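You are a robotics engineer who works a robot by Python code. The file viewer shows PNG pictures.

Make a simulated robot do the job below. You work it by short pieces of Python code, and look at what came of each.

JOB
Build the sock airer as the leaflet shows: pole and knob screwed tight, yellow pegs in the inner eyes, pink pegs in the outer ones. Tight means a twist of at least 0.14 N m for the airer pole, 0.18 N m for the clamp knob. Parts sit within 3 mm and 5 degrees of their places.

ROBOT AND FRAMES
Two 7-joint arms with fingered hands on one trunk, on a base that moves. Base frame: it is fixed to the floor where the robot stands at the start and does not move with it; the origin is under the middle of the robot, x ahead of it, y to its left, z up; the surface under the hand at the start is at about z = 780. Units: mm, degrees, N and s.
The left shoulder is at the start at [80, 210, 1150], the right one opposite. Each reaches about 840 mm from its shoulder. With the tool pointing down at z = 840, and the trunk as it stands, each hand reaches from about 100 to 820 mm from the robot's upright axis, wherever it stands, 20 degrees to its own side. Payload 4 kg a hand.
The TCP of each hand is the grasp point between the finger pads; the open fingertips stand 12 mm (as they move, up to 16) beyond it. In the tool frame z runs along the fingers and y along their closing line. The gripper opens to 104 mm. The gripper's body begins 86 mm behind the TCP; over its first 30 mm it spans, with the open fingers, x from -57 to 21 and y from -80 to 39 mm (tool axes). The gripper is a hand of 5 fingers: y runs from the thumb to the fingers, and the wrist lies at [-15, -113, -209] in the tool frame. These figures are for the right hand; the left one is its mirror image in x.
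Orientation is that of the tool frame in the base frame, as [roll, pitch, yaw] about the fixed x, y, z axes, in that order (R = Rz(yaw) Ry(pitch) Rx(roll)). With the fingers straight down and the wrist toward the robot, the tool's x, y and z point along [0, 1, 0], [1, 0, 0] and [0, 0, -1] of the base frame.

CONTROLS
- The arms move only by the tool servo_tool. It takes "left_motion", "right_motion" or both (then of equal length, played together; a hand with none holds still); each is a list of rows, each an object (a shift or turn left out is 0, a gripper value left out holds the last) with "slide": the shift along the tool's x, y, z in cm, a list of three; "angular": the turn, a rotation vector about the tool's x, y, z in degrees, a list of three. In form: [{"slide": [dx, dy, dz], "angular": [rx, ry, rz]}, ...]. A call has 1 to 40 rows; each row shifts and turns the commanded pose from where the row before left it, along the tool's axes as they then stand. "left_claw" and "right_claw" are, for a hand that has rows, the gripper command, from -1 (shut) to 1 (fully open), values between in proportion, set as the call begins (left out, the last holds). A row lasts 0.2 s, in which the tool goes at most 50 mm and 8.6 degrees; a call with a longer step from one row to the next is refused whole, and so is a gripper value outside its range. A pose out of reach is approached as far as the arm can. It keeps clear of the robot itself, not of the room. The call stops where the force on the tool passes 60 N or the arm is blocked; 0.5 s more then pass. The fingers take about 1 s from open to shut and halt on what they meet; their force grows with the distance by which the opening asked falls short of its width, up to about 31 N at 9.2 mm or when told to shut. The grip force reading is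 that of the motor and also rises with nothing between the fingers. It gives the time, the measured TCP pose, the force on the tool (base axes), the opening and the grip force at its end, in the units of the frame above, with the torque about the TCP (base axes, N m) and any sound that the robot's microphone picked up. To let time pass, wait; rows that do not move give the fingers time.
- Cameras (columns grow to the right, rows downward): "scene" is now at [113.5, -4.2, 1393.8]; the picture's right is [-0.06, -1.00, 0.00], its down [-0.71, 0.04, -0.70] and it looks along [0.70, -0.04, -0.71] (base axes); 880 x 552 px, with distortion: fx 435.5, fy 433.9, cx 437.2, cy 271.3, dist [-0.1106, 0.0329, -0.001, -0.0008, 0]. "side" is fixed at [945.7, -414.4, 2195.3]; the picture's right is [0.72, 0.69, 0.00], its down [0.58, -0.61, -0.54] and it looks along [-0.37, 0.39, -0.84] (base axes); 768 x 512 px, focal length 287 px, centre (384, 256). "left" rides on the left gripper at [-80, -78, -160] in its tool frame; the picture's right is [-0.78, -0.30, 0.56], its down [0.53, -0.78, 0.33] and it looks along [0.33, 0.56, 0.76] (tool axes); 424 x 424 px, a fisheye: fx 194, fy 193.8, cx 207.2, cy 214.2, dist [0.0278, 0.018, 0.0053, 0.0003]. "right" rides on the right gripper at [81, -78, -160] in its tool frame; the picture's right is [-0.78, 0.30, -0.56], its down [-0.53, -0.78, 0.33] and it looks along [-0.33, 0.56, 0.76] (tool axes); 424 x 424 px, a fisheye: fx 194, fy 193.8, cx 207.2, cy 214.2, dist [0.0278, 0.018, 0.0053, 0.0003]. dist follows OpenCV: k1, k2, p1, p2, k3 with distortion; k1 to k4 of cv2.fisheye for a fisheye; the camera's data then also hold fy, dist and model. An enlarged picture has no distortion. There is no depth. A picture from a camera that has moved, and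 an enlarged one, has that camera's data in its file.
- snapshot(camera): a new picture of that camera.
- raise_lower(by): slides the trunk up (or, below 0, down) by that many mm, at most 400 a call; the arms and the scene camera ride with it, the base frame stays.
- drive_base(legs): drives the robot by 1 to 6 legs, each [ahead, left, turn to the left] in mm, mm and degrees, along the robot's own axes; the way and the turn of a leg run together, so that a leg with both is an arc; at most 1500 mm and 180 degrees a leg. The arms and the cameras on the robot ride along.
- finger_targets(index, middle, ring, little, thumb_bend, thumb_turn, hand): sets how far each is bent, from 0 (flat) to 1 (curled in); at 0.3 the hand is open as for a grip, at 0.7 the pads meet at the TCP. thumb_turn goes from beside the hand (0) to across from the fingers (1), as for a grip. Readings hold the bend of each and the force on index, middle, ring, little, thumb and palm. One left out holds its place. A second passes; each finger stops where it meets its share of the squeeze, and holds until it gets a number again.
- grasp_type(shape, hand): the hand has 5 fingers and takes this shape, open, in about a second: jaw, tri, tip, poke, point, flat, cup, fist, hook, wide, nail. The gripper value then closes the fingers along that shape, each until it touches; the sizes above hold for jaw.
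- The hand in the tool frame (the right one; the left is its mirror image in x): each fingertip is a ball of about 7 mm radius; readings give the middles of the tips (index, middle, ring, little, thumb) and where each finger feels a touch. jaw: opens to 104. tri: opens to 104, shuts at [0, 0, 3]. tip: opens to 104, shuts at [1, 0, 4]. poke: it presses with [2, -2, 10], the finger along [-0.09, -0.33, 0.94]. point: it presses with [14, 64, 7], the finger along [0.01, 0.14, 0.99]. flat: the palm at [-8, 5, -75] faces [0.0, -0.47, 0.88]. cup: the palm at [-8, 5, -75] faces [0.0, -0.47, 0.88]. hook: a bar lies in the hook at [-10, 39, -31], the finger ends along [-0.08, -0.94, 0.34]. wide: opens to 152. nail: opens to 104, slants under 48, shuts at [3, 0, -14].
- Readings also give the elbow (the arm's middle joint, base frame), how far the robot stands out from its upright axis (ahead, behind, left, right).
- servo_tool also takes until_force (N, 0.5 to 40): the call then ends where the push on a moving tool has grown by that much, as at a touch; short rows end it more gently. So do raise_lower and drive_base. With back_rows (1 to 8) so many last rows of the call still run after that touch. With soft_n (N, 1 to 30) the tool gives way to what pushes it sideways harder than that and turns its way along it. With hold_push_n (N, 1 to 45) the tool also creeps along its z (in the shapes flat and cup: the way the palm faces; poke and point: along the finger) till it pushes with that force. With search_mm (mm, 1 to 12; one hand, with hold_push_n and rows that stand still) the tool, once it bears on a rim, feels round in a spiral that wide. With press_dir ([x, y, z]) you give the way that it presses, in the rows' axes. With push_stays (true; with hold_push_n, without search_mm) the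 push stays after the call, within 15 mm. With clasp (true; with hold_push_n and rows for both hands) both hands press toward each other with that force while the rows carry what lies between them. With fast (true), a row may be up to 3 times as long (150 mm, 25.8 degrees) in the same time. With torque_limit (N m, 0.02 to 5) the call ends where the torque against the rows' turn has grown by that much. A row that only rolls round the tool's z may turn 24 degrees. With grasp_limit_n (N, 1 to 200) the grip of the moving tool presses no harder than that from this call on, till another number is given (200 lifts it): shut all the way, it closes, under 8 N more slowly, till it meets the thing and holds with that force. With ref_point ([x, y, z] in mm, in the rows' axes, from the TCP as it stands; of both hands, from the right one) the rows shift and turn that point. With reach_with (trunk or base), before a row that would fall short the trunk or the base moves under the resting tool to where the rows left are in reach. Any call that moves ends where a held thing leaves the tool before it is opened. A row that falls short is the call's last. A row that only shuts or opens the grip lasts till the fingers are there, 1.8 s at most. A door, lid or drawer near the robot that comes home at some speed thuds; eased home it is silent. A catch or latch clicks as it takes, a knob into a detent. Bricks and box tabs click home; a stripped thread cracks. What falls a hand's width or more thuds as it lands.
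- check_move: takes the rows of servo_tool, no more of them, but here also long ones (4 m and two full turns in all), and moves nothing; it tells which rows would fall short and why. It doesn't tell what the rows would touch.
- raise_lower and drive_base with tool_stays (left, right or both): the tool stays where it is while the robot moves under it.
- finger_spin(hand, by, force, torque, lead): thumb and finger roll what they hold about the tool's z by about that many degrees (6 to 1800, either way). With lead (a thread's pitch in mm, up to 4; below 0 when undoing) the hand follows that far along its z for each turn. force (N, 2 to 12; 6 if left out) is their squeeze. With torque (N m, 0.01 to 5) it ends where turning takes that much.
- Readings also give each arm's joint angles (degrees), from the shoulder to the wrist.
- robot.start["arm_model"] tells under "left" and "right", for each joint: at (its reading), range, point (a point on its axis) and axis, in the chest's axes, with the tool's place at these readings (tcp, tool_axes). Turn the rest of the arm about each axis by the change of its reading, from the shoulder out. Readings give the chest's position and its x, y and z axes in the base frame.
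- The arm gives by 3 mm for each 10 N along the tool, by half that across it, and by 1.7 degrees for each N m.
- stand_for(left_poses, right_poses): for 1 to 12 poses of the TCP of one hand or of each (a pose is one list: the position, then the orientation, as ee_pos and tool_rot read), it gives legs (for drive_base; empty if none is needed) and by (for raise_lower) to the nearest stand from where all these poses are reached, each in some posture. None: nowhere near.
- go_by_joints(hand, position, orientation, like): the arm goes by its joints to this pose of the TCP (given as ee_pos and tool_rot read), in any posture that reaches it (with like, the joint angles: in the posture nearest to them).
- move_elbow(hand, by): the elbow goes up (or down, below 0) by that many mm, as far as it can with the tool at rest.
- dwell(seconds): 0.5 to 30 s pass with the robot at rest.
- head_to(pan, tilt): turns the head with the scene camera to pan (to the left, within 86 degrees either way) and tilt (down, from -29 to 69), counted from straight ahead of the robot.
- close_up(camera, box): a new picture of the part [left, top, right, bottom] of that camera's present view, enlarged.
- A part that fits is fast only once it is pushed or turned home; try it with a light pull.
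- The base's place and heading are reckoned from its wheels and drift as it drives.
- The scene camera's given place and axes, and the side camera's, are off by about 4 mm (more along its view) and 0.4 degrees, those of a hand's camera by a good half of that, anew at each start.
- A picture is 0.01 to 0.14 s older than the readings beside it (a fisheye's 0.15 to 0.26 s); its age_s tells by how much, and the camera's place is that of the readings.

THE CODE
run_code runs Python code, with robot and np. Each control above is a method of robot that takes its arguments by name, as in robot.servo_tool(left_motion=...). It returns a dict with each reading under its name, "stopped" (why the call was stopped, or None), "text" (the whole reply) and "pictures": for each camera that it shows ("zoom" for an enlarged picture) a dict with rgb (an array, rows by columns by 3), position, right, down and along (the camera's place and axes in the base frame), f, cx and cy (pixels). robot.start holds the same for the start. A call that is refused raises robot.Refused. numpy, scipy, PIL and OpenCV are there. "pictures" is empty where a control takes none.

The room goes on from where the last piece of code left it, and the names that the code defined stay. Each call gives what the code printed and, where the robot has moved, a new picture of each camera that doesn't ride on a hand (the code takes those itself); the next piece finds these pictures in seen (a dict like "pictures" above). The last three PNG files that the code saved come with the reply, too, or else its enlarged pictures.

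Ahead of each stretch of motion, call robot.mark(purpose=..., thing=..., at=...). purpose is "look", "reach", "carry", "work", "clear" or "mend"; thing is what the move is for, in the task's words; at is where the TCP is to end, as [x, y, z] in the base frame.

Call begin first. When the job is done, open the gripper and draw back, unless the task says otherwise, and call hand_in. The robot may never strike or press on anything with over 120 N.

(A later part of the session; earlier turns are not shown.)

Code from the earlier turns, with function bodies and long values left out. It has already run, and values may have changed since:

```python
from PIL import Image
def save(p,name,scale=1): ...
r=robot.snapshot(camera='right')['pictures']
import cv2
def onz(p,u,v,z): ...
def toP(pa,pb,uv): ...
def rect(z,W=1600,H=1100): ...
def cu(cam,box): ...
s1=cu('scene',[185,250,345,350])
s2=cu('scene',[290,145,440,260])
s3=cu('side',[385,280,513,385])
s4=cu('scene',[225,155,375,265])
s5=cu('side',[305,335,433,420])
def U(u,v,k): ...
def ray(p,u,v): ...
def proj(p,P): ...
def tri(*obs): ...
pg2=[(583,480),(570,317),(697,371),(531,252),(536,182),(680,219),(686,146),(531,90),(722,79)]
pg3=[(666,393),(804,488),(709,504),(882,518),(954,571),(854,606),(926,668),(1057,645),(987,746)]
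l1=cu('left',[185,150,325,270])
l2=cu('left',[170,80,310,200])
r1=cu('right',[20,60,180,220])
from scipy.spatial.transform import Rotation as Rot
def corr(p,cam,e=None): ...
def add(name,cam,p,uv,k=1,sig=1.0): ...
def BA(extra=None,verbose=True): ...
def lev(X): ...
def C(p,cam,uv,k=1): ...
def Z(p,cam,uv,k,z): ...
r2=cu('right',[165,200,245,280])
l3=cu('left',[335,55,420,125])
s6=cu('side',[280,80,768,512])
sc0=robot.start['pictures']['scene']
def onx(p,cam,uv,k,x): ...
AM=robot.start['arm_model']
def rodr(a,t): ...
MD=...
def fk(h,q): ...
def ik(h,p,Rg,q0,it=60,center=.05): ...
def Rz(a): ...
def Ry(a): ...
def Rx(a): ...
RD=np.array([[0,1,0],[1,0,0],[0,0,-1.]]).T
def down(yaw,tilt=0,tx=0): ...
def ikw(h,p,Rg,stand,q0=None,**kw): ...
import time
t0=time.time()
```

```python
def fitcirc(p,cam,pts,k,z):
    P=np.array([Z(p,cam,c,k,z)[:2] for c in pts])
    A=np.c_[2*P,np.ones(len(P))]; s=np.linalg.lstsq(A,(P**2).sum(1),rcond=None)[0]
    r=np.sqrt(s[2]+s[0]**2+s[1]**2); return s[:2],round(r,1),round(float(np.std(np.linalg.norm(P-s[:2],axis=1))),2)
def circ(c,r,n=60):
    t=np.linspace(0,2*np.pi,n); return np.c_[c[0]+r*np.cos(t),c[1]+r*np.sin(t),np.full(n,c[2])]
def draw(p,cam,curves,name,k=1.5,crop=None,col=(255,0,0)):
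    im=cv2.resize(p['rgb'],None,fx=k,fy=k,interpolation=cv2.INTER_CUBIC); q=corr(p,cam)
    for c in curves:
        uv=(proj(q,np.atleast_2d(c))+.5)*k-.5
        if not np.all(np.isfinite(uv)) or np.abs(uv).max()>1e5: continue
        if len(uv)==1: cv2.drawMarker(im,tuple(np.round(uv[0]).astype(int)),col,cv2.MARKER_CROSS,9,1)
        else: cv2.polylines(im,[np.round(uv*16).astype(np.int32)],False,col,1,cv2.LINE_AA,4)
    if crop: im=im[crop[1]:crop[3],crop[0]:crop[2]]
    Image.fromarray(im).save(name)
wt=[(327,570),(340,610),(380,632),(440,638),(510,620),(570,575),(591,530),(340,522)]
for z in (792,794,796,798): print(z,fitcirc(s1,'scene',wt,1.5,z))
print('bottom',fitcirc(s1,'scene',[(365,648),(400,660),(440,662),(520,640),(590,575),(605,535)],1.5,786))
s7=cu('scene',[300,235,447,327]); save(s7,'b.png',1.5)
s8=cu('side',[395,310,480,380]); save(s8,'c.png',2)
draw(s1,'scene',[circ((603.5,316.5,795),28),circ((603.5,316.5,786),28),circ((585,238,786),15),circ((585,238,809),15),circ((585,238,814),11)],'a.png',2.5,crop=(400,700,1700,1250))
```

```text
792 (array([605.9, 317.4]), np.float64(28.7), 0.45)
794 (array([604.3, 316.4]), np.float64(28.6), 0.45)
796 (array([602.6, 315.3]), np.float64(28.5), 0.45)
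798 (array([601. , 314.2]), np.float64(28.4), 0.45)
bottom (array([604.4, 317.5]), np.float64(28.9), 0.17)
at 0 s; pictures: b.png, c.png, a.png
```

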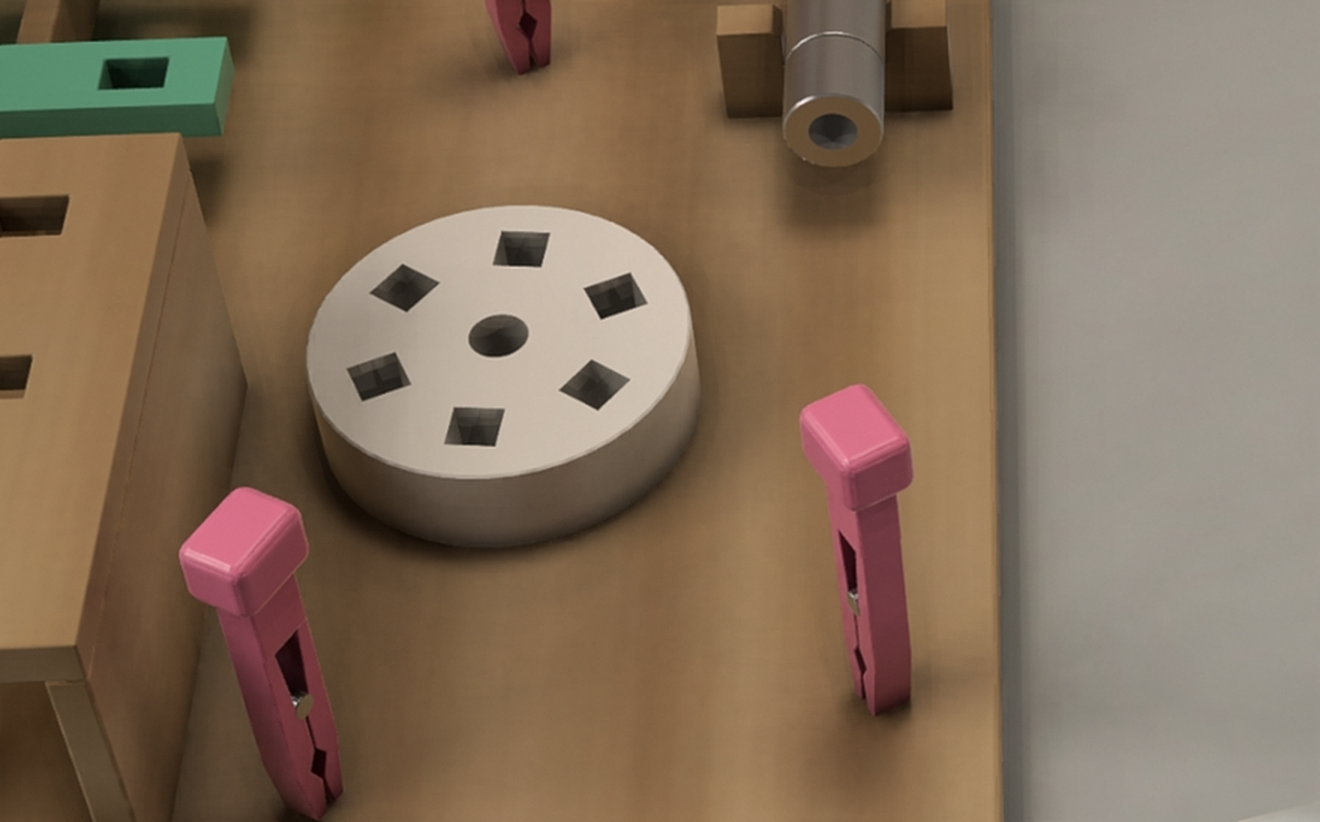

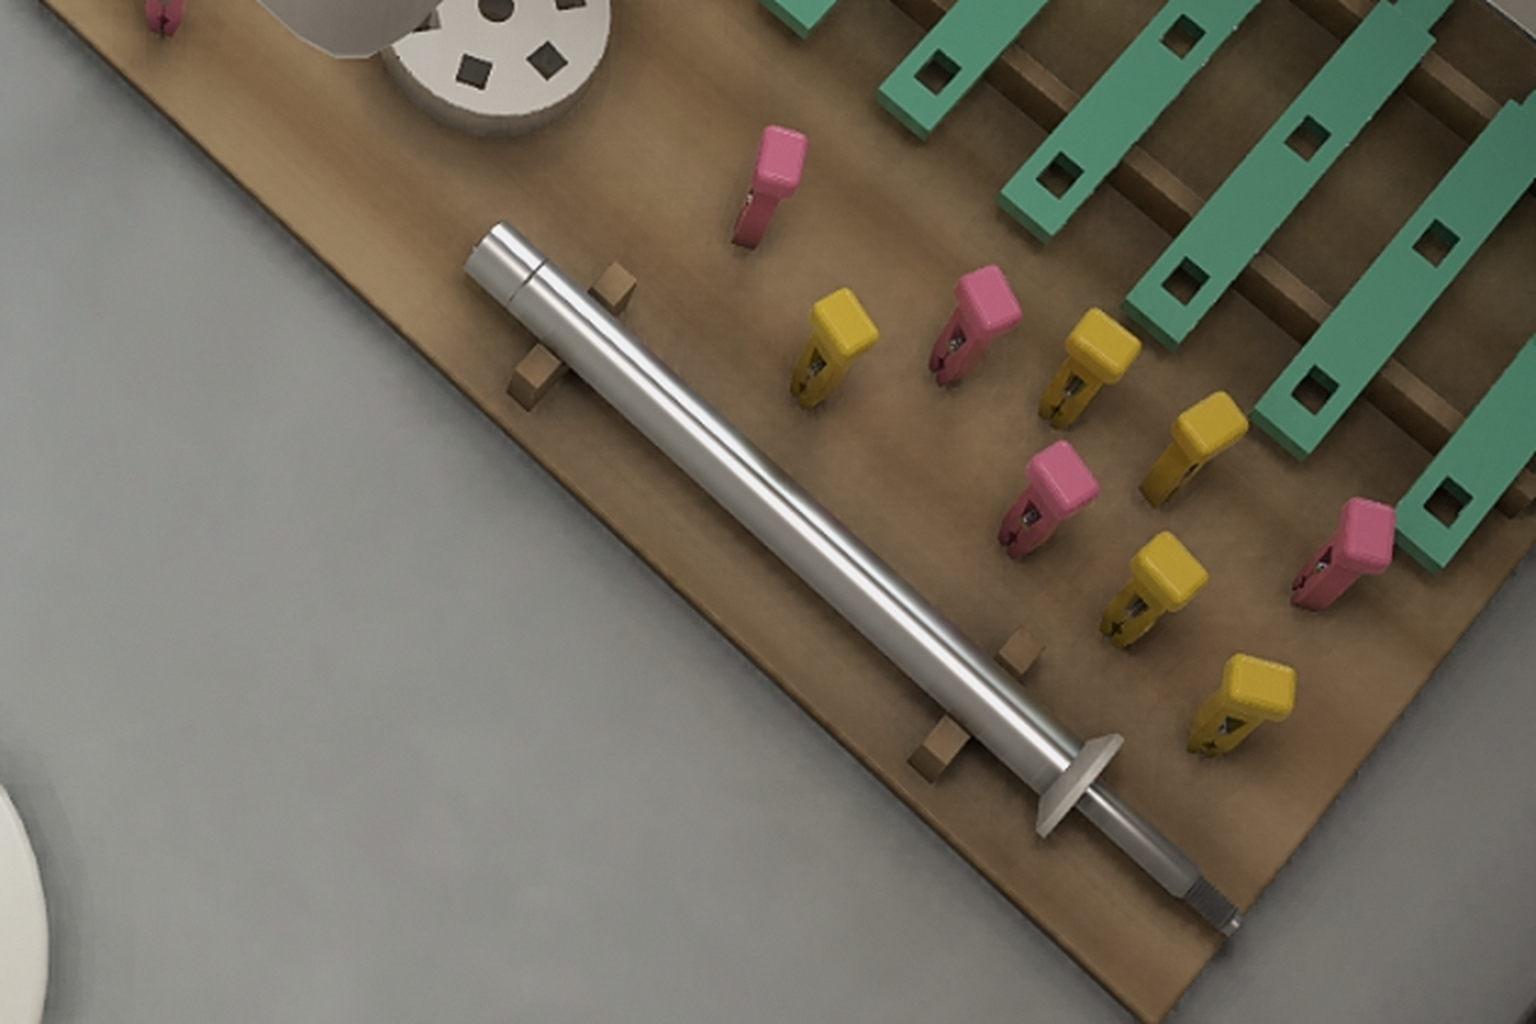

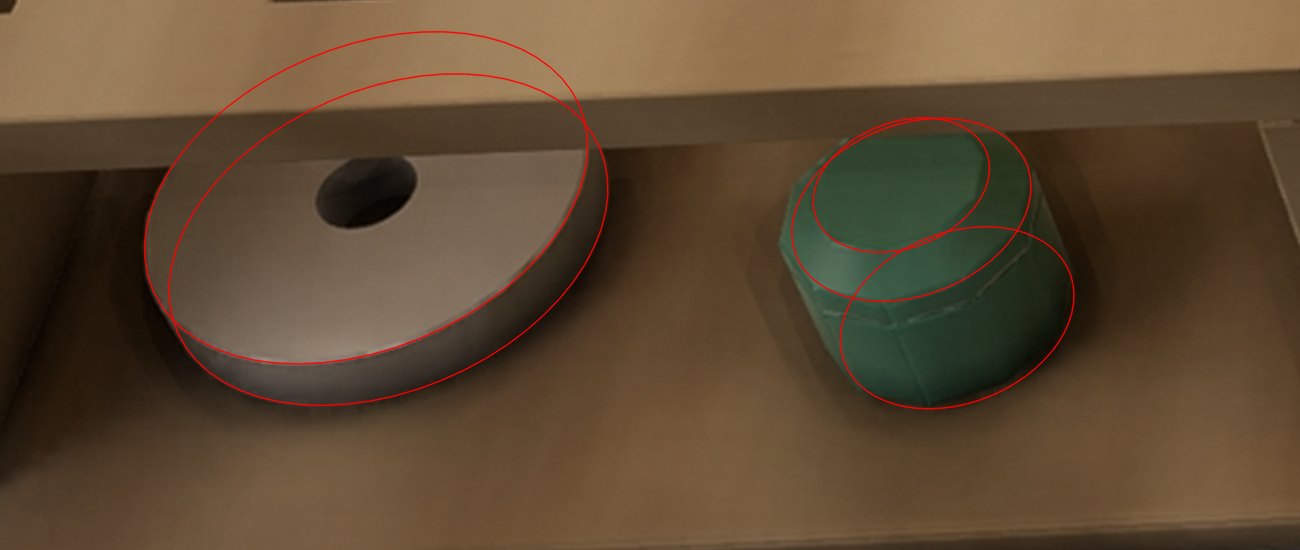

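```python
zt=809
print('hub rim',fitcirc(s7,'scene',[(307,360),(335,432),(440,478),(560,460),(660,400),(691,320),(640,237),(520,206),(380,245)],1.5,zt))
print('hub bottom',fitcirc(s7,'scene',[(350,495),(420,538),(490,547),(600,520),(680,455)],1.5,786))
print('hub hole',fitcirc(s7,'scene',[(468,337),(497,357),(529,333),(500,314)],1.5,zt))
for q in [[(500,231),(550,232),(541,267),(492,266)],[(456,407),(504,408),(496,446),(445,445)],[(346,370),(396,352),(411,381),(361,400)]]:
    P=np.array([Z(s7,'scene',c,1.5,zt) for c in q]); print(P.mean(0),np.linalg.norm(P-np.roll(P,1,0),axis=1),np.linalg.norm(P.mean(0)[:2]-[685.4,114.7]))
print('pole')
for n,c in dict(b1=(464,268),b2=(500,222),g1=(512,301),c1=(1036,830),c2=(1113,733),c3=(1046,838),c4=(1124,742),n1=(1078,810),n2=(1096,783),s1=(1180,899),s2=(1200,874),t1=(1229,936),t2=(1244,917)).items(): print(n,Z(s8,'side',c,2,814))
print('pole bore',[onx(s7,'scene',c,1.5,739.1) for c in [(808,131),(857,130),(783,131),(884,130)]])
print('arm 2 corners')
for n,c in dict(a=(222,544),b=(213,573),c=(339,531),d=(323,568),e=(879,512),f=(872,553)).items(): print(n,Z(s4,'scene',c,1.5,821.1))
print('arm side', onx(s4,'scene',(873,586),1.5,800.5),onx(s4,'scene',(221,600),1.5,805))
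print('tenon',[onx(s4,'scene',c,1.5,808.5) for c in [(233,602),(277,600),(250,650),(291,649)]])
for q in [[(786,650),(806,649),(803,674),(749,676)],[(756,651),(806,649),(803,674),(749,676)],[(494,660),(544,658),(536,683),(485,685)]]:
    P=np.array([Z(s4,'scene',c,1.5,821.1) for c in q]); print(P.mean(0),np.linalg.norm(P-np.roll(P,1,0),axis=1))
s9=cu('scene',[225,195,300,255]); save(s9,'a.png',1.5)
s10=cu('scene',[335,195,400,250]); save(s10,'b.png',1.5)
print(s9['f'],s10['f'])
```

```text
hub rim (array([684.9, 114.3]), np.float64(40.1), 0.45)
hub bottom (array([686.6, 114.7]), np.float64(40.2), 0.17)
hub hole (array([685.3, 114.3]), np.float64(6.4), 0.02)
[711.2 111.3 809. ] [10.8 10.9 10.8 10.6] 25.993585428668037
[659.3 117.2 809. ] [10.7 10.  10.7 10.5] 26.230392455787904
[675.1 138.4 809. ] [ 9.7 11.   9.5 11. ] 25.892544786042443
pole
b1 [739.6  33.5 814. ]
b2 [738.   54.2 814. ]
g1 [758.6  36.1 814. ]
c1 [986.2  20.9 814. ]
c2 [986.2  61.8 814. ]
c3 [989.9  21.1 814. ]
c4 [990.4  61.9 814. ]
n1 [992.1  34.9 814. ]
n2 [991.3  45.6 814. ]
s1 [1030.6   35.4  814. ]
s2 [1030.8   45.9  814. ]
t1 [1047.9   37.   814. ]
t2 [1048.    44.9  814. ]
pole bore [array([739.1,  49.6, 814.2]), array([739.1,  38.8, 813.9]), array([739.1,  55.1, 814.5]), array([739.1,  32.9, 813.6])]
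arm 2 corners
a [820.  360.5 821.1]
b [807.4 359.7 821.1]
c [823.8 329.  821.1]
d [807.7 329.7 821.1]
e [822.8 177.9 821.1]
f [804.7 177.8 821.1]
arm side [800.5 178.6 812.6] [805.  359.5 813.3]
tenon [array([808.5, 358.3, 809.5]), array([808.5, 346.1, 809.6]), array([808.5, 359.3, 791.5]), array([808.5, 347.9, 791.3])]
[760.  195.7 821.1] [13.1  5.4 10.2 14.4]
[760.  197.7 821.1] [10.1 13.4 10.2 14.4]
[760.8 268.1 821.1] [10.  13.3 10.  13.5]
3844.9 4281.2
at 0 s; pictures: a.png, b.png
```

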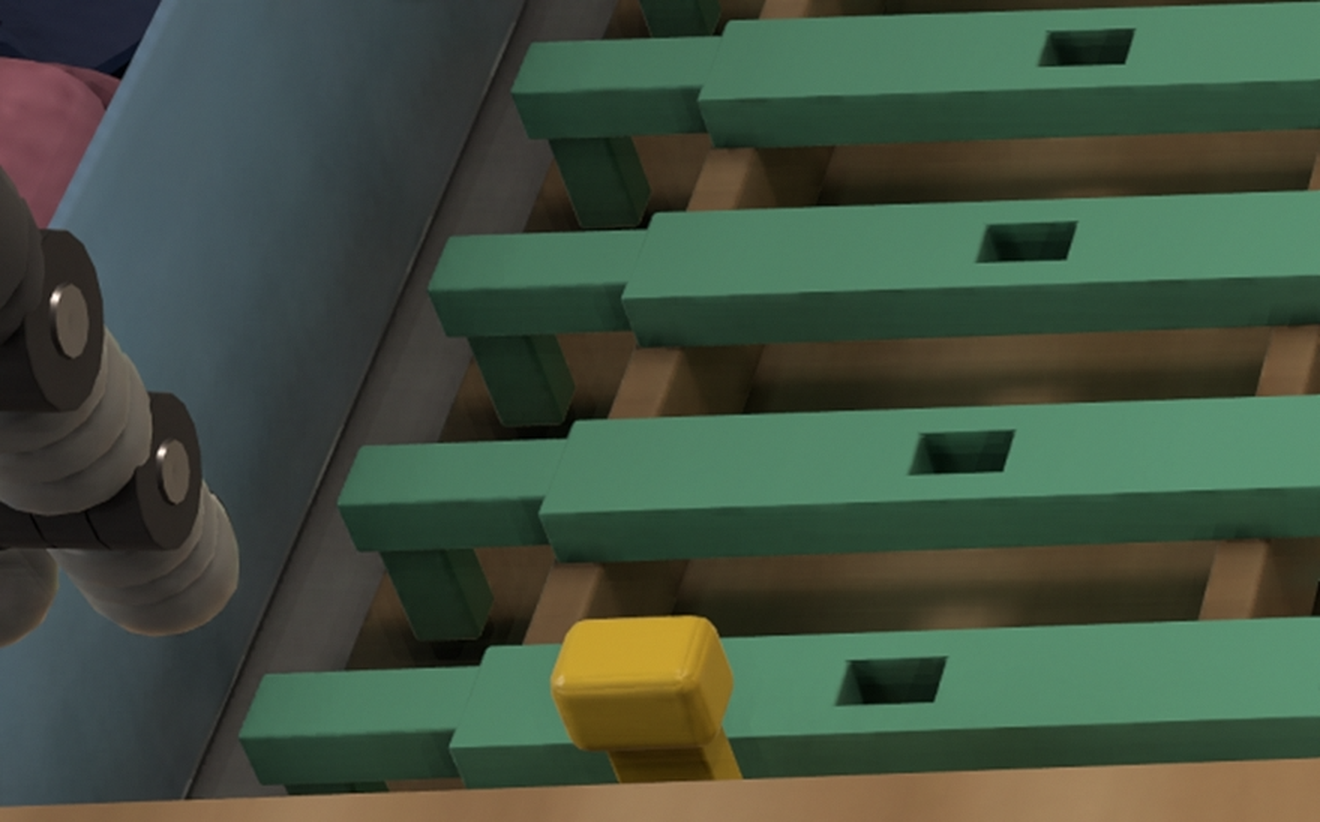

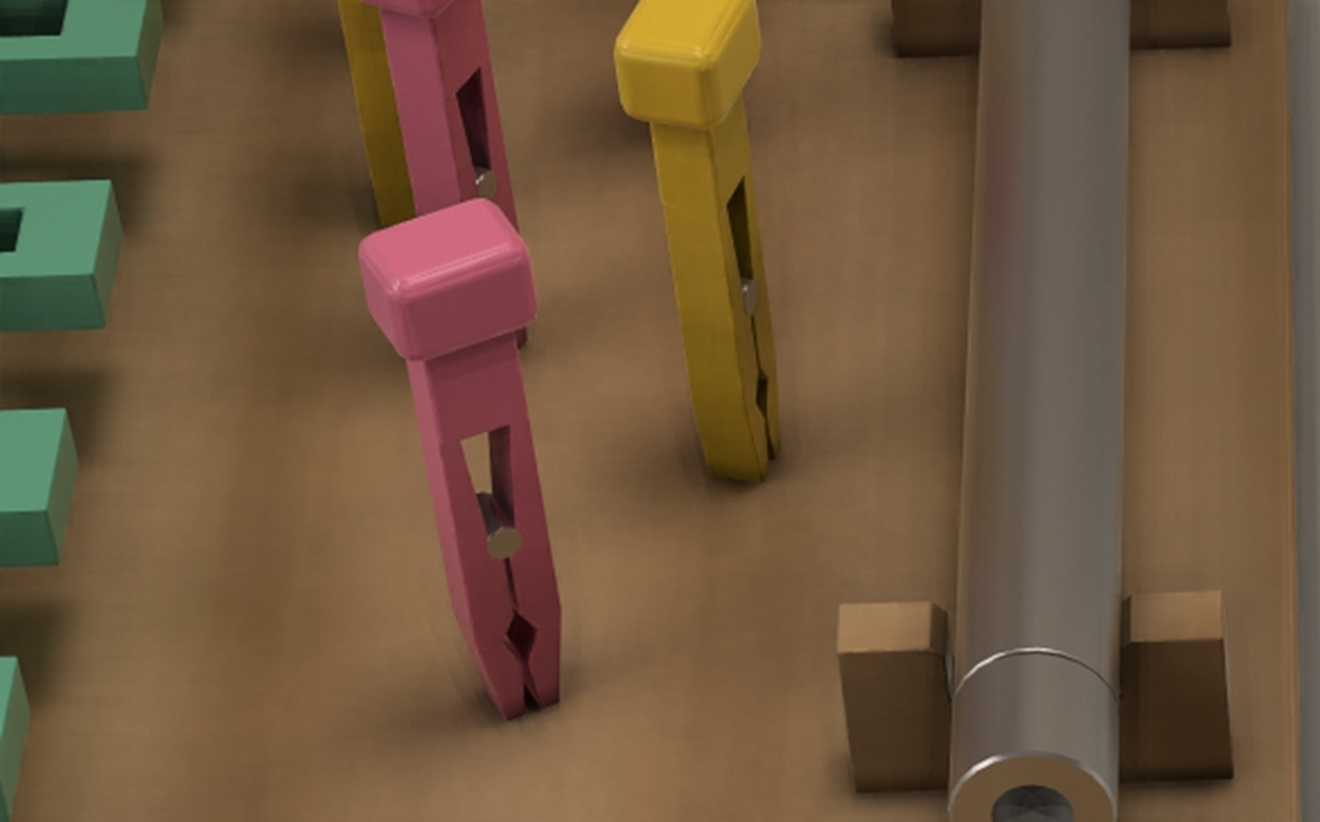

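```python
np.set_printoptions(precision=3)
for h in MD:
    p,R,P,A=fk(h,np.zeros(7)); print(h,p);print(R);print(np.c_[P,A])
np.set_printoptions(precision=1)
print('drawers',Z(s6,'side',(588,210),2,780),Z(s6,'side',(600,372),2,0),Z(s6,'side',(588,210),2,850))
print('base corners',[Z(s6,'side',c,2,100) for c in [(465,582),(530,583),(575,530),(420,535)]])
print('table leg',Z(sc0,'scene',(293,495),1,0),Z(sc0,'scene',(200,510),1,0))
for z in (1365,1410,1455): print('shelf corner',Z(s6,'side',(895,485),2,z))
```

```text
left [  44.323  194.847 -836.819]
[[-0.     0.8   -0.601]
 [ 1.     0.     0.   ]
 [ 0.    -0.601 -0.8  ]]
[[  78.3    209.4     68.7     -0.001   -0.       1.   ]
 [  78.443  209.482   -1.3      0.      -1.      -0.   ]
 [  78.497  209.508  -91.372   -0.001   -0.       1.   ]
 [  58.837  209.615 -301.376   -0.      -1.      -0.   ]
 [  79.036  209.636 -397.3     -0.001   -0.       1.   ]
 [  79.321  209.748 -601.347    0.      -1.      -0.   ]
 [  79.44   209.753 -671.307   -0.001   -0.       1.   ]]
right [  44.246 -195.154 -836.837]
[[-0.     0.799 -0.601]
 [ 1.     0.     0.   ]
 [ 0.001 -0.601 -0.799]]
[[  78.3   -210.6     68.5      0.001    0.      -1.   ]
 [  78.434 -210.511   -1.5     -0.      -1.      -0.001]
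 [  78.524 -210.447  -91.492    0.001    0.001   -1.   ]
 [  58.86  -210.387 -301.513    0.      -1.      -0.001]
 [  78.954 -210.3   -397.439    0.001    0.001   -1.   ]
 [  79.212 -210.265 -601.444   -0.      -1.      -0.001]
 [  79.298 -210.159 -671.404    0.001    0.001   -1.   ]]
drawers [-299.8  707.2  780. ] [-261.2  686.7    0. ] [-238.2  651.7  850. ]
base corners [array([  73.8, -244.4,  100. ]), array([ 224.4, -103.3,  100. ]), array([196.1, 120.6, 100. ]), array([-158.4, -247.1,  100. ])]
table leg [541.4 408.3   0. ] [504.  687.1   0. ]
shelf corner [ 915.1  148.  1365. ]
shelf corner [ 916.8  117.5 1410. ]
shelf corner [ 918.4   87.1 1455. ]
at 0 s; pictures: none, as the robot has not moved
```

```python
R0t=np.array([[0,.8,-.6],[1,0,0],[0,-.6,-.8]])
PSI=np.radians(np.arange(-180,180,4.))
def zyz(M,sg):
    b=sg*np.arccos(np.clip(M[:,2,2],-1,1)); a=np.arctan2(sg*M[:,1,2],sg*M[:,0,2]); c=np.arctan2(sg*M[:,2,1],-sg*M[:,2,0]); return np.degrees(a),np.degrees(b),np.degrees(c)
def aik(h,p,Rg,stand):
    s=1 if h=='left' else -1
    bx,by,bh,cz=stand; B=Rz(bh); pc=B.T@(np.array(p,float)-[bx,by,cz]); Rc=B.T@Rg
    W=pc+Rc@np.array([15*s,-113.4,-209.3]); S=np.array([78.4,210*s,-1.4]); w=W-S; d=np.linalg.norm(w); L=300.67
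    if d>2*L-.5: return None
    q4=np.degrees(2*np.arccos(d/2/L)-2*np.arctan2(20,300))
    u=np.array([-20,0,-300.]); v=u+Ry(-q4)@np.array([20,0,-300.]); v/=np.linalg.norm(v); wh=w/d
    ax=np.cross(v,wh); Rr=rodr(ax/np.linalg.norm(ax),np.arctan2(np.linalg.norm(ax),v@wh))
    Rs=Rot.from_rotvec(PSI[:,None]*wh).as_matrix()@Rr
    E=S+Rs@u; Rw=np.transpose(Rs@Ry(-q4),(0,2,1))@(Rc@R0t.T)
    Q=[];EE=[]
    for g1 in (-1,1):
        a,b,c=zyz(Rs,g1)
        for g2 in (1,-1):
            e,f,g=zyz(Rw,g2)
            Q.append(np.c_[s*a,-b,s*c,np.full(len(a),q4),s*e,-f,s*g]); EE.append(E)
    Q=np.concatenate(Q);EE=np.concatenate(EE); lo,hi=MD[h]['rng'].T
    mg=np.minimum(Q-lo,hi-Q).min(1)
    return Q,mg,(B@EE.T).T+[bx,by,cz],EE,B@W+[bx,by,cz]
def best(h,p,Rg,stand,near=None):
    r=aik(h,p,Rg,stand)
    if r is None: return -99,None,None
    Q,mg,E,Ec,W=r; s=1 if h=='left' else -1
    ok=(Q[:,1]>-20)&(Q[:,5]<20)&(np.abs(Q[:,2])<110)&(E[:,1]>-530)&((s*Ec[:,1]>150)|(Ec[:,0]>260))&((E[:,2]>940)|(E[:,0]<450))
    if not ok.any(): return -50,None,None
    m=np.where(ok,mg,-99)
    if near is not None: i=np.argmin(np.where(m>3,np.abs(Q-near).max(1),1e3-m))
    else: i=np.argmax(np.minimum(m,25)-.02*np.abs(Q[:,2])-.02*np.abs(Q[:,4]))
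    return m[i],Q[i],E[i]
print(best('left',(476.8,241,1037.8),RD,(1.5,-.7,0,1152),near=MD['left']['at']), MD['left']['at'])
AX=np.array([719,-279.])
def at(r,a,z): return (AX[0]+r*np.cos(np.radians(a)),AX[1]+r*np.sin(np.radians(a)),z)
RP=Ry(-90)@down(-90)
T1=[('left',(885,43,814),down(-90)),('left',(719,-279,970),Rz(-10)@RP),('right',(719,-279,1115),down(30)),('right',(719,-279,1115),down(90)),('right',(719,-279,1115),down(-30)),
    ('right',(685,115,800),down(30)),('right',(719,-279,1160),down(30)),('left',(1021,275,815),down(0)),('left',(761,275,815),down(0)),('left',at(105,240,1150),down(-30)),('left',at(105,210,1150),down(-60)),('left',at(105,180,1130),down(-90)),('left',at(105,150,1130),down(-120))]
for st in [(250,-20,-15),(280,-20,0),(270,-60,-10),(240,-60,-20),(260,-100,-15),(300,-80,0),(220,-40,-30)]:
    for cz in (1150,1220,1290):
        print(st,cz,[int(best(h,p,R,st+(cz,))[0]) for h,p,R in T1])
```

```text
(np.float64(3.7172240950831963), array([  46.3,   65.8,  -43.4,  111.8,   48.6, -111.3,   31.5]), array([ 254.9,  412.2, 1014.2])) [  41.8   62.5  -37.9  112.    43.6 -115.2   27.7]
(250, -20, -15) 1150 [25, 50, 26, 16, 14, 44, 23, 34, 28, 18, 22, 26, 24]
(250, -20, -15) 1220 [26, 58, 26, 23, 21, 55, 25, 23, 41, 24, 25, 26, 25]
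(250, -20, -15) 1290 [18, 57, 25, 25, 27, 52, 26, -99, 54, 25, 25, 25, 25]
(280, -20, 0) 1150 [25, 58, 25, 17, 20, 34, 23, 26, 29, 19, 23, 25, 23]
(280, -20, 0) 1220 [23, 55, 26, 24, 19, 47, 27, 11, 43, 25, 25, 26, 26]
(280, -20, 0) 1290 [-99, 45, 24, 26, 24, 56, 25, -99, 56, 25, 24, 25, 25]
(270, -60, -10) 1150 [25, 44, 20, 19, 11, 42, 20, 32, 27, 16, 22, 26, 24]
(270, -60, -10) 1220 [24, 41, 24, 26, 17, 52, 20, 20, 40, 22, 26, 25, 27]
(270, -60, -10) 1290 [20, 41, 25, 25, 23, 52, 26, -99, 53, 26, 24, 25, 26]
(240, -60, -20) 1150 [26, 40, 25, 17, 14, 49, 24, 29, 26, 16, 21, 25, 24]
(240, -60, -20) 1220 [25, 34, 25, 24, 20, 48, 27, 16, 38, 22, 26, 25, 27]
(240, -60, -20) 1290 [20, 47, 26, 26, 25, 34, 25, -99, 51, 26, 26, 25, 26]
(260, -100, -15) 1150 [25, 35, 16, 20, 10, 47, 16, 26, 25, 14, 21, 25, 24]
(260, -100, -15) 1220 [25, 45, 19, 19, 17, 48, 18, 12, 37, 20, 25, 27, 26]
(260, -100, -15) 1290 [21, 57, 26, 22, 23, 34, 21, -99, 49, 26, 24, 26, 25]
(300, -80, 0) 1150 [24, 44, 7, 5, 7, 35, 4, 29, 27, 17, 22, 27, 24]
(300, -80, 0) 1220 [25, 42, 10, 10, 14, 45, 9, 16, 40, 23, 27, 26, 27]
(300, -80, 0) 1290 [16, 43, 22, 15, 19, 57, 13, -99, 53, 25, 25, 25, 26]
(220, -40, -30) 1150 [25, 38, 26, 8, 18, 46, 24, 32, 25, 15, 20, 27, 23]
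(220, -40, -30) 1220 [25, 42, 25, 18, 24, 36, 25, 20, 38, 21, 25, 26, 27]
(220, -40, -30) 1290 [24, 47, 25, 25, 25, -50, 25, -99, 37, 25, 25, 26, 26]
at 0 s; pictures: none, as the robot has not moved
```

```python
def ortho(p,cam,c,half,z,s=8):
    # top-down view: up=+x, left=+y
    if np.isscalar(half): half=(half,half)
    nx=int(2*half[0]*s); ny=int(2*half[1]*s)
    gx=c[0]+half[0]-(np.arange(nx)+.5)/s; gy=c[1]+half[1]-(np.arange(ny)+.5)/s
    G=np.stack(np.meshgrid(gx,gy,indexing='ij')+[np.full((nx,ny),z)],-1) if False else np.stack([*np.meshgrid(gx,gy,indexing='ij'),np.full((nx,ny),float(z))],-1)
    uv=proj(corr(p,cam),G.reshape(-1,3)).reshape(nx,ny,2).astype(np.float32)
    return cv2.remap(p['rgb'],uv[...,0],uv[...,1],cv2.INTER_CUBIC)
PEG={}
for i,(a,b) in enumerate(zip(pg2,pg3)): PEG[i]=tri(C(s2,'scene',a,1.5),C(s3,'side',b,2))[0]
PEG[9]=tri(C(s4,'scene',(377,655),1.5),C(s3,'side',(741,77),2))[0]
PEG[10]=Z(s7,'scene',(240,529),1.5,867.5); PEG[11]=Z(s7,'scene',(853,424),1.5,867.5)
COL='PPYYYPYPYYPP'
for i in PEG: print(i,COL[i],PEG[i])
rows=[]
for i in range(12):
    src=s2 if i<9 else (s4 if i==9 else s7)
    rows.append(np.concatenate([ortho(src,'scene',PEG[i],16,867.5),ortho(s3,'side',PEG[i],16,867.5)],0))
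im=np.concatenate([np.concatenate(rows[:6],1),np.concatenate(rows[6:],1)],0); Image.fromarray(im).save('a.png')
for st in [(250,-20,-15,1220),(270,-50,-5,1220)]:
    print(st)
    for h in ('left','right'):
        for a in range(0,360,30):
            o=[]
            for r_ in (111,181):
                o.append([(y,int(m)) for y in [((a+90*k+180)%360)-180 for k in range(4)] for m in [min(best(h,at(r_,a,z),down(y),st)[0] for z in (1095,1185))] if m>8])
            print(h,a,o)
```

```text
0 P [797.2 118.8 866.8]
1 P [875.1 127.7 867.3]
2 Y [846.7  89.4 866.6]
3 Y [911.  142.2 866.7]
4 Y [950.8 144.6 866.4]
5 P [926.4  98.1 866.7]
6 Y [967.9  98.1 866.7]
7 P [1006.   150.2  866. ]
8 Y [1008.9   88.6  866.2]
9 Y [718.1 283.2 866.3]
10 P [581.4 145.6 867.5]
11 P [600.4  35.3 867.5]
(250, -20, -15, 1220)
left 0 [[(0, 25)], []]
left 30 [[(30, 14), (-60, 24)], [(30, 19), (-60, 25)]]
left 60 [[(-120, 18), (-30, 22)], [(-120, 16), (-30, 24)]]
left 90 [[(-90, 25), (0, 10)], [(-90, 25), (0, 9)]]
left 120 [[(-150, 14), (-60, 25)], [(-150, 16), (-60, 23)]]
left 150 [[(-120, 25), (-30, 14)], [(-120, 27), (-30, 9)]]
left 180 [[(-90, 25)], [(-90, 25)]]
left 210 [[(-60, 25)], [(-150, 8), (-60, 24)]]
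left 240 [[(-30, 21)], [(-30, 21)]]
left 270 [[(-90, 11)], []]
left 300 [[(-60, 18)], []]
left 330 [[(-30, 23)], []]
right 0 [[(0, 26), (-90, 15)], [(0, 25)]]
right 30 [[(30, 25), (-60, 18)], [(30, 25), (-60, 20)]]
right 60 [[(60, 26), (-30, 13)], [(60, 26), (-30, 15)]]
right 90 [[(90, 21), (0, 19)], [(90, 23), (0, 18)]]
right 120 [[(120, 11), (30, 25)], [(120, 16), (30, 23)]]
right 150 [[(60, 26)], [(60, 26)]]
right 180 [[(0, 21), (90, 19)], [(0, 10), (90, 15)]]
right 210 [[(-60, 8), (30, 16)], [(-60, 10), (30, 18)]]
right 240 [[(-120, 14), (-30, 23), (60, 22)], [(-120, 19), (-30, 20), (60, 15)]]
right 270 [[(-90, 23), (0, 25), (90, 8)], [(-90, 25), (0, 26)]]
right 300 [[(-60, 25), (30, 25)], [(-60, 24), (30, 25)]]
right 330 [[(-30, 25), (60, 21)], [(-30, 25)]]
(270, -50, -5, 1220)
left 0 [[(0, 23)], []]
left 30 [[(30, 11), (-60, 25)], [(30, 17), (-60, 25)]]
left 60 [[(-120, 17), (-30, 23)], [(-120, 14), (-30, 24)]]
left 90 [[(-90, 25), (0, 10)], [(-90, 25), (0, 10)]]
left 120 [[(-150, 13), (-60, 26)], [(-150, 16), (-60, 24)]]
left 150 [[(-120, 25), (-30, 14)], [(-120, 24), (-30, 10)]]
left 180 [[(-90, 25)], [(-90, 26)]]
left 210 [[(-60, 26)], [(-150, 10), (-60, 24)]]
left 240 [[(-30, 21)], [(-30, 23)]]
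left 270 [[(-90, 11)], []]
left 300 [[(-60, 17)], []]
left 330 [[(-30, 22)], []]
right 0 [[(0, 24), (90, 14), (-90, 17)], [(0, 25), (-90, 10)]]
right 30 [[(30, 26), (-60, 13)], [(30, 25), (-60, 22)]]
right 60 [[(60, 24), (-30, 10)], [(60, 25), (-30, 11)]]
right 90 [[(90, 24), (0, 17)], [(90, 25), (0, 14)]]
right 120 [[(120, 15), (30, 24)], [(120, 19), (30, 20)]]
right 150 [[(60, 17)], [(150, 9), (60, 15)]]
right 180 [[], []]
right 210 [[(-60, 9)], []]
right 240 [[(-120, 15), (-30, 21)], [(-120, 21), (-30, 18)]]
right 270 [[(-90, 25), (0, 15), (90, 13)], [(-90, 25), (0, 12)]]
right 300 [[(-60, 25), (30, 20)], [(-60, 26), (30, 22)]]
right 330 [[(-30, 25), (60, 24)], [(-30, 25), (60, 20)]]
at 0 s; pictures: a.png
```

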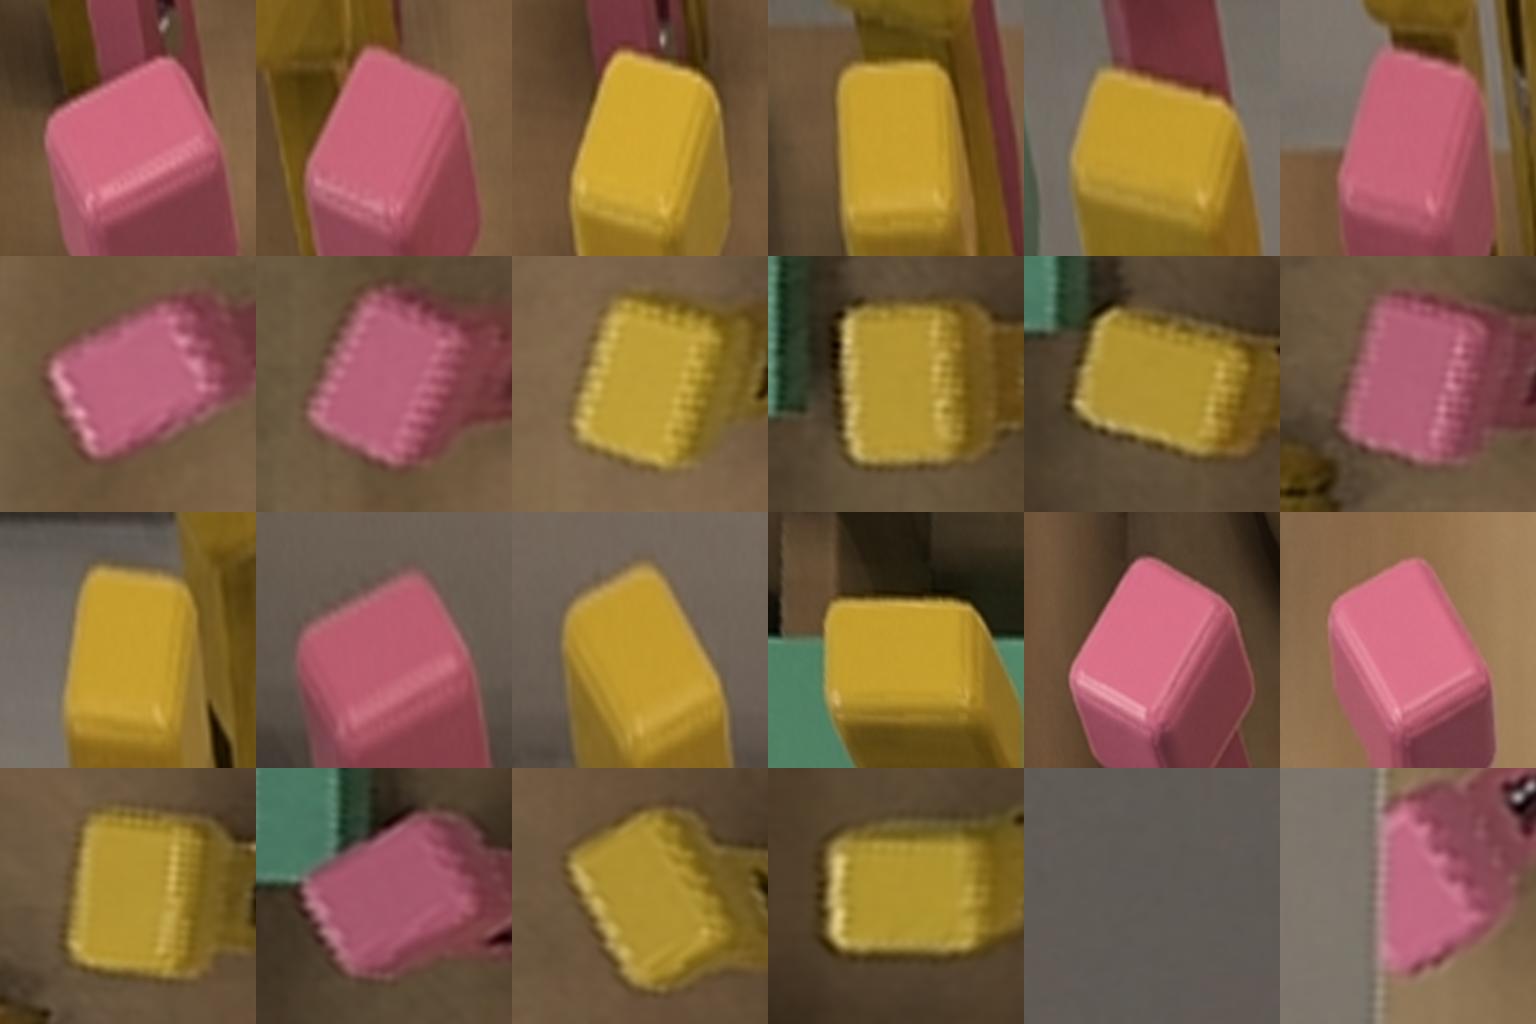

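```python
PYAW={0:-63,1:-28,2:-17,3:0,4:75,5:-14,6:-6,7:-59,8:30,9:90,10:-35,11:30}
for st in [(250,-20,-15,1220),(250,-20,-15,1300),(220,-20,-15,1220),(0,0,0,1150)]:
    print(st)
    for n,p,R in [('drag0',(490,325,822),down(0)),('drag end',(450,325,822),down(0)),('drag20',(497,280,822),down(20)),('washer',(562,317,793),Ry(-25)@down(90)),('washer70',(562,317,793),Ry(-25)@down(70)),('washer out',(520,317,900),Ry(-25)@down(90)),('knob',(585,238,804),Ry(-48)@down(90)),('knob out',(520,238,820),Ry(-48)@down(90))]:
        m,q,E=best('left',p,R,st); print('  ',n,round(m),q,E)
    m,q,E=best('right',(585,238,804),Ry(-48)@down(-90),st); print('   right knob',m)
st=(250,-20,-15,1220)
for i in range(12):
    for h in ('left','right'):
        print(i,COL[i],h,[(y,int(m)) for y in [((PYAW[i]+90*k+180)%360)-180 for k in range(4)] for m in [best(h,(*PEG[i][:2],863),down(y),st)[0]] if m>3],end=' | ')
    print()
print((Ry(-25)@down(90)))
```

```text
(250, -20, -15, 1220)
   drag0 -50 None None
   drag end -50 None None
   drag20 -50 None None
   washer -50 None None
   washer70 -50 None None
   washer out -50 None None
   knob -50 None None
   knob out -50 None None
   right knob -99
(250, -20, -15, 1300)
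   drag0 -50 None None
   drag end -50 None None
   drag20 -50 None None
   washer -50 None None
   washer70 -50 None None
   washer out -50 None None
   knob -50 None None
   knob out -50 None None
   right knob -99
(220, -20, -15, 1220)
   drag0 -50 None None
   drag end -50 None None
   drag20 -50 None None
   washer -50 None None
   washer70 -50 None None
   washer out -50 None None
   knob -50 None None
   knob out -50 None None
   right knob -99
(0, 0, 0, 1150)
   drag0 28 [ 23.2  19.1   0.5 102.2  13.8 -86.9 -20.1] [151.3 241.  858.6]
   drag end 26 [ 30.5  13.   -4.3 109.9  16.2 -88.8 -21.4] [119.1 235.7 851.8]
   drag20 29 [  8.7  16.6  -0.4 105.4  -6.9 -85.7   9.9] [144.  220.2 855.4]
   washer 30 [ -1.9  23.7   1.3  84.1 -37.9 -84.5  94.8] [180.4 206.1 865.8]
   washer70 44 [  2.3  16.4  -1.7  90.2 -35.7 -71.1  78.4] [143.9 213.2 855.2]
   washer out 19 [-20.6  30.2  25.  102.2 -47.4 -96.   74.2] [201.9 154.6 880.1]
   knob 44 [-16.6  15.6   3.2  85.8 -50.6 -71.  123.9] [137.  191.3 854.3]
   knob out 37 [ -3.3   5.1 -14.8 100.9 -49.5 -77.6 123.7] [ 85.9 214.7 848.1]
   right knob -99
0 P left [(-63, 25), (27, 28), (117, 26), (-153, 18)] | 0 P right [(27, 40)] | 
1 P left [(-28, 35), (62, 25), (-118, 18)] | 1 P right [] | 
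2 Y left [(-17, 36), (73, 42), (-107, 25)] | 2 Y right [] | 
3 Y left [(0, 42), (90, 25), (-90, 25)] | 3 Y right [] | 
4 Y left [(75, 25), (-15, 45)] | 4 Y right [] | 
5 P left [(-14, 43), (76, 25)] | 5 P right [] | 
6 Y left [(-6, 48)] | 6 Y right [] | 
7 P left [(31, 40)] | 7 P right [] | 
8 Y left [(30, 35)] | 8 Y right [] | 
9 Y left [(90, 46), (-180, 19), (-90, 19), (0, 30)] | 9 Y right [] | 
10 P left [(55, 10), (145, 8), (-125, 19)] | 10 P right [(-35, 19), (55, 44), (145, 26)] | 
11 P left [(30, 18), (120, 10), (-150, 27), (-60, 19)] | 11 P right [(30, 35), (120, 26), (-150, 9), (-60, 12)] | 
[[-0.9  0.   0.4]
 [ 0.   1.   0. ]
 [-0.4  0.  -0.9]]
at 0 s; pictures: none, as the robot has not moved
```

```python
S=dict(robot.start)
def upd(r,show=None):
    for k,v in r.items():
        if k not in('pictures',): S[k]=v
    if r.get('stopped'): print('STOPPED:',r['stopped'])
    if show: rep(show)
    return r
def pose(h): return np.array(S[h+'_ee_pos'],float), Rot.from_euler('xyz',S[h+'_tool_rot'],degrees=True).as_matrix()
def rep(h):
    for hh in (['left','right'] if h=='both' else [h]):
        print(hh,'p',S[hh+'_ee_pos'],'r',S[hh+'_tool_rot'],'F',S[hh+'_contact_force'],'T',S[hh+'_wrist_torque'],'open',S[hh+'_opening'],'g',S[hh+'_grasp_force'],'q',S[hh+'_joint angles'],'cz',S['chest position'][2])
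def ang(Ra,Rb): return np.degrees(np.linalg.norm(Rot.from_matrix(Ra.T@Rb).as_rotvec()))
def plan(h,wps,start=None,smooth=True,w=8.0):
    p,R=pose(h) if start is None else start
    Ps=[p];Rs=[R]
    for wp in wps:
        p1=np.array(wp[0],float); R1=R if wp[1] is None else wp[1]; v=wp[2] if len(wp)>2 else 42
        n=max(1,int(np.ceil(max(np.linalg.norm(p1-p)/v,ang(R,R1)/w)-1e-6)))
        rv=Rot.from_matrix(R.T@R1).as_rotvec()
        for i in range(1,n+1): Ps.append(p+(p1-p)*i/n); Rs.append(R@Rot.from_rotvec(rv*i/n).as_matrix())
        p,R=p1,R1
    Ps=np.array(Ps); Q=Rot.from_matrix(np.array(Rs)).as_quat()
    for i in range(1,len(Q)):
        if Q[i]@Q[i-1]<0: Q[i]*=-1
    if smooth and len(Ps)>2:
        def sm(A):
            A=np.concatenate([A[:1],A[:1],A,A[-1:],A[-1:]]); return .25*A[:-2]+.5*A[1:-1]+.25*A[2:]
        Ps=sm(Ps);Q=sm(Q)
    return Ps,Rot.from_quat(Q).as_matrix()
def torows(Ps,Rs):
    return [dict(slide=(Rs[i].T@(Ps[i+1]-Ps[i])/10).tolist(),angular=np.degrees(Rot.from_matrix(Rs[i].T@Rs[i+1]).as_rotvec()).tolist()) for i in range(len(Ps)-1)]
STILL=dict(slide=[0,0,0],angular=[0,0,0])
def go(h,wps,claw=None,smooth=True,still=0,show=True,w=8.0,**kw):
    rows=torows(*plan(h,wps,smooth=smooth,w=w))+[STILL]*still
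    while rows:
        a={h+'_motion':rows[:40]}; rows=rows[40:]
        if claw is not None: a[h+'_claw']=claw
        r=upd(robot.servo_tool(**a,**kw))
        if r['stopped']: break
    if show: rep(h)
    return r
def chk(h,wps):
    rows=torows(*plan(h,wps)); t=robot.check_move(**{h+'_motion':rows[:40]})['text']; print(len(rows),t[:600])
def claw(mm): return float(np.clip(mm/52-1,-1,1))
def tips(h):
    p,R=pose(h); return p+np.array(S[h+'_fingertips'])@R.T
robot.mark(purpose='reach',thing='clamp washer',at=[490,322,790])
r=upd(robot.finger_targets(index=0,middle=.7,ring=.7,little=.7,hand='left'))
print(r['text'])
a=cu('scene',[110,160,300,330]); save(a,'a.png',1.3)
b=robot.snapshot(camera='left')['pictures']['left']; save(b,'b.png',2)
```

```text
t: 2.0
left_ee_pos: [477.5, 241.6, 1038.9]
left_tool_rot: [-179.9, 0.2, 90.0]
left_contact_force: [-0.3, 0.6, 0.5]
left_mean force: [-0.17, 0.17, -0.02]
left_wrist_torque: [-0.05, 0.01, 0.01]
left_opening: 135.6
left_grasp_force: 0.2
left_shape: fingers
left_bend: [0.05, 0.7, 0.7, 0.7, 0.33, 0.97]
left_finger forces: [0.1, 0.0, 0.1, 0.0, 0.1, 0.0]
left_fingertips: [[-12.0, 90.2, -17.1], [11.5, 6.3, 3.1], [27.9, 8.8, 0.8], [42.2, 9.7, -12.3], [0.4, -58.9, 2.6]]
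left_joint angles: [41.8, 62.3, -37.9, 112.2, 43.6, -115.3, 27.8]
left_elbow: [258.1, 391.5, 996.6]
right_ee_pos: [544.4, -131.3, 1098.8]
right_tool_rot: [-179.9, 0.0, 90.0]
right_contact_force: [0.3, -0.3, -0.9]
right_mean force: [0.11, -0.06, -0.04]
right_wrist_torque: [0.01, 0.01, 0.03]
right_opening: 104.0
right_grasp_force: 0.1
right_shape: jaw
right_bend: [0.3, 0.3, 0.3, 0.3, 0.3, 0.97]
right_finger forces: [0.0, 0.1, 0.0, 0.0, 0.1, 0.0]
right_fingertips: [[6.0, 57.8, 2.7], [-10.1, 58.4, 3.9], [-27.4, 58.9, -0.7], [-43.3, 56.8, -19.6], [-0.4, -59.3, 1.4]]
right_joint angles: [-31.3, 72.7, 27.2, 92.0, -38.0, -115.2, -17.4]
right_elbow: [316.2, -55.8, 1043.6]
trunk travel left (down, up): [-525.0, 315.0]
robot x, y, heading: [-2.2, -0.8, -0.3]
stands out: [620.0, 270.0, 466.0, 298.0]
chest position: [1.5, -0.7, 1152.0]
chest axes: [[1.0, 0.0, -0.0014], [0.0, 1.0, -0.0005], [0.0014, 0.0005, 1.0]]
head pan, tilt: [-3.4, 45.5]
at 2 s; pictures: scene, side, a.png, b.png
```

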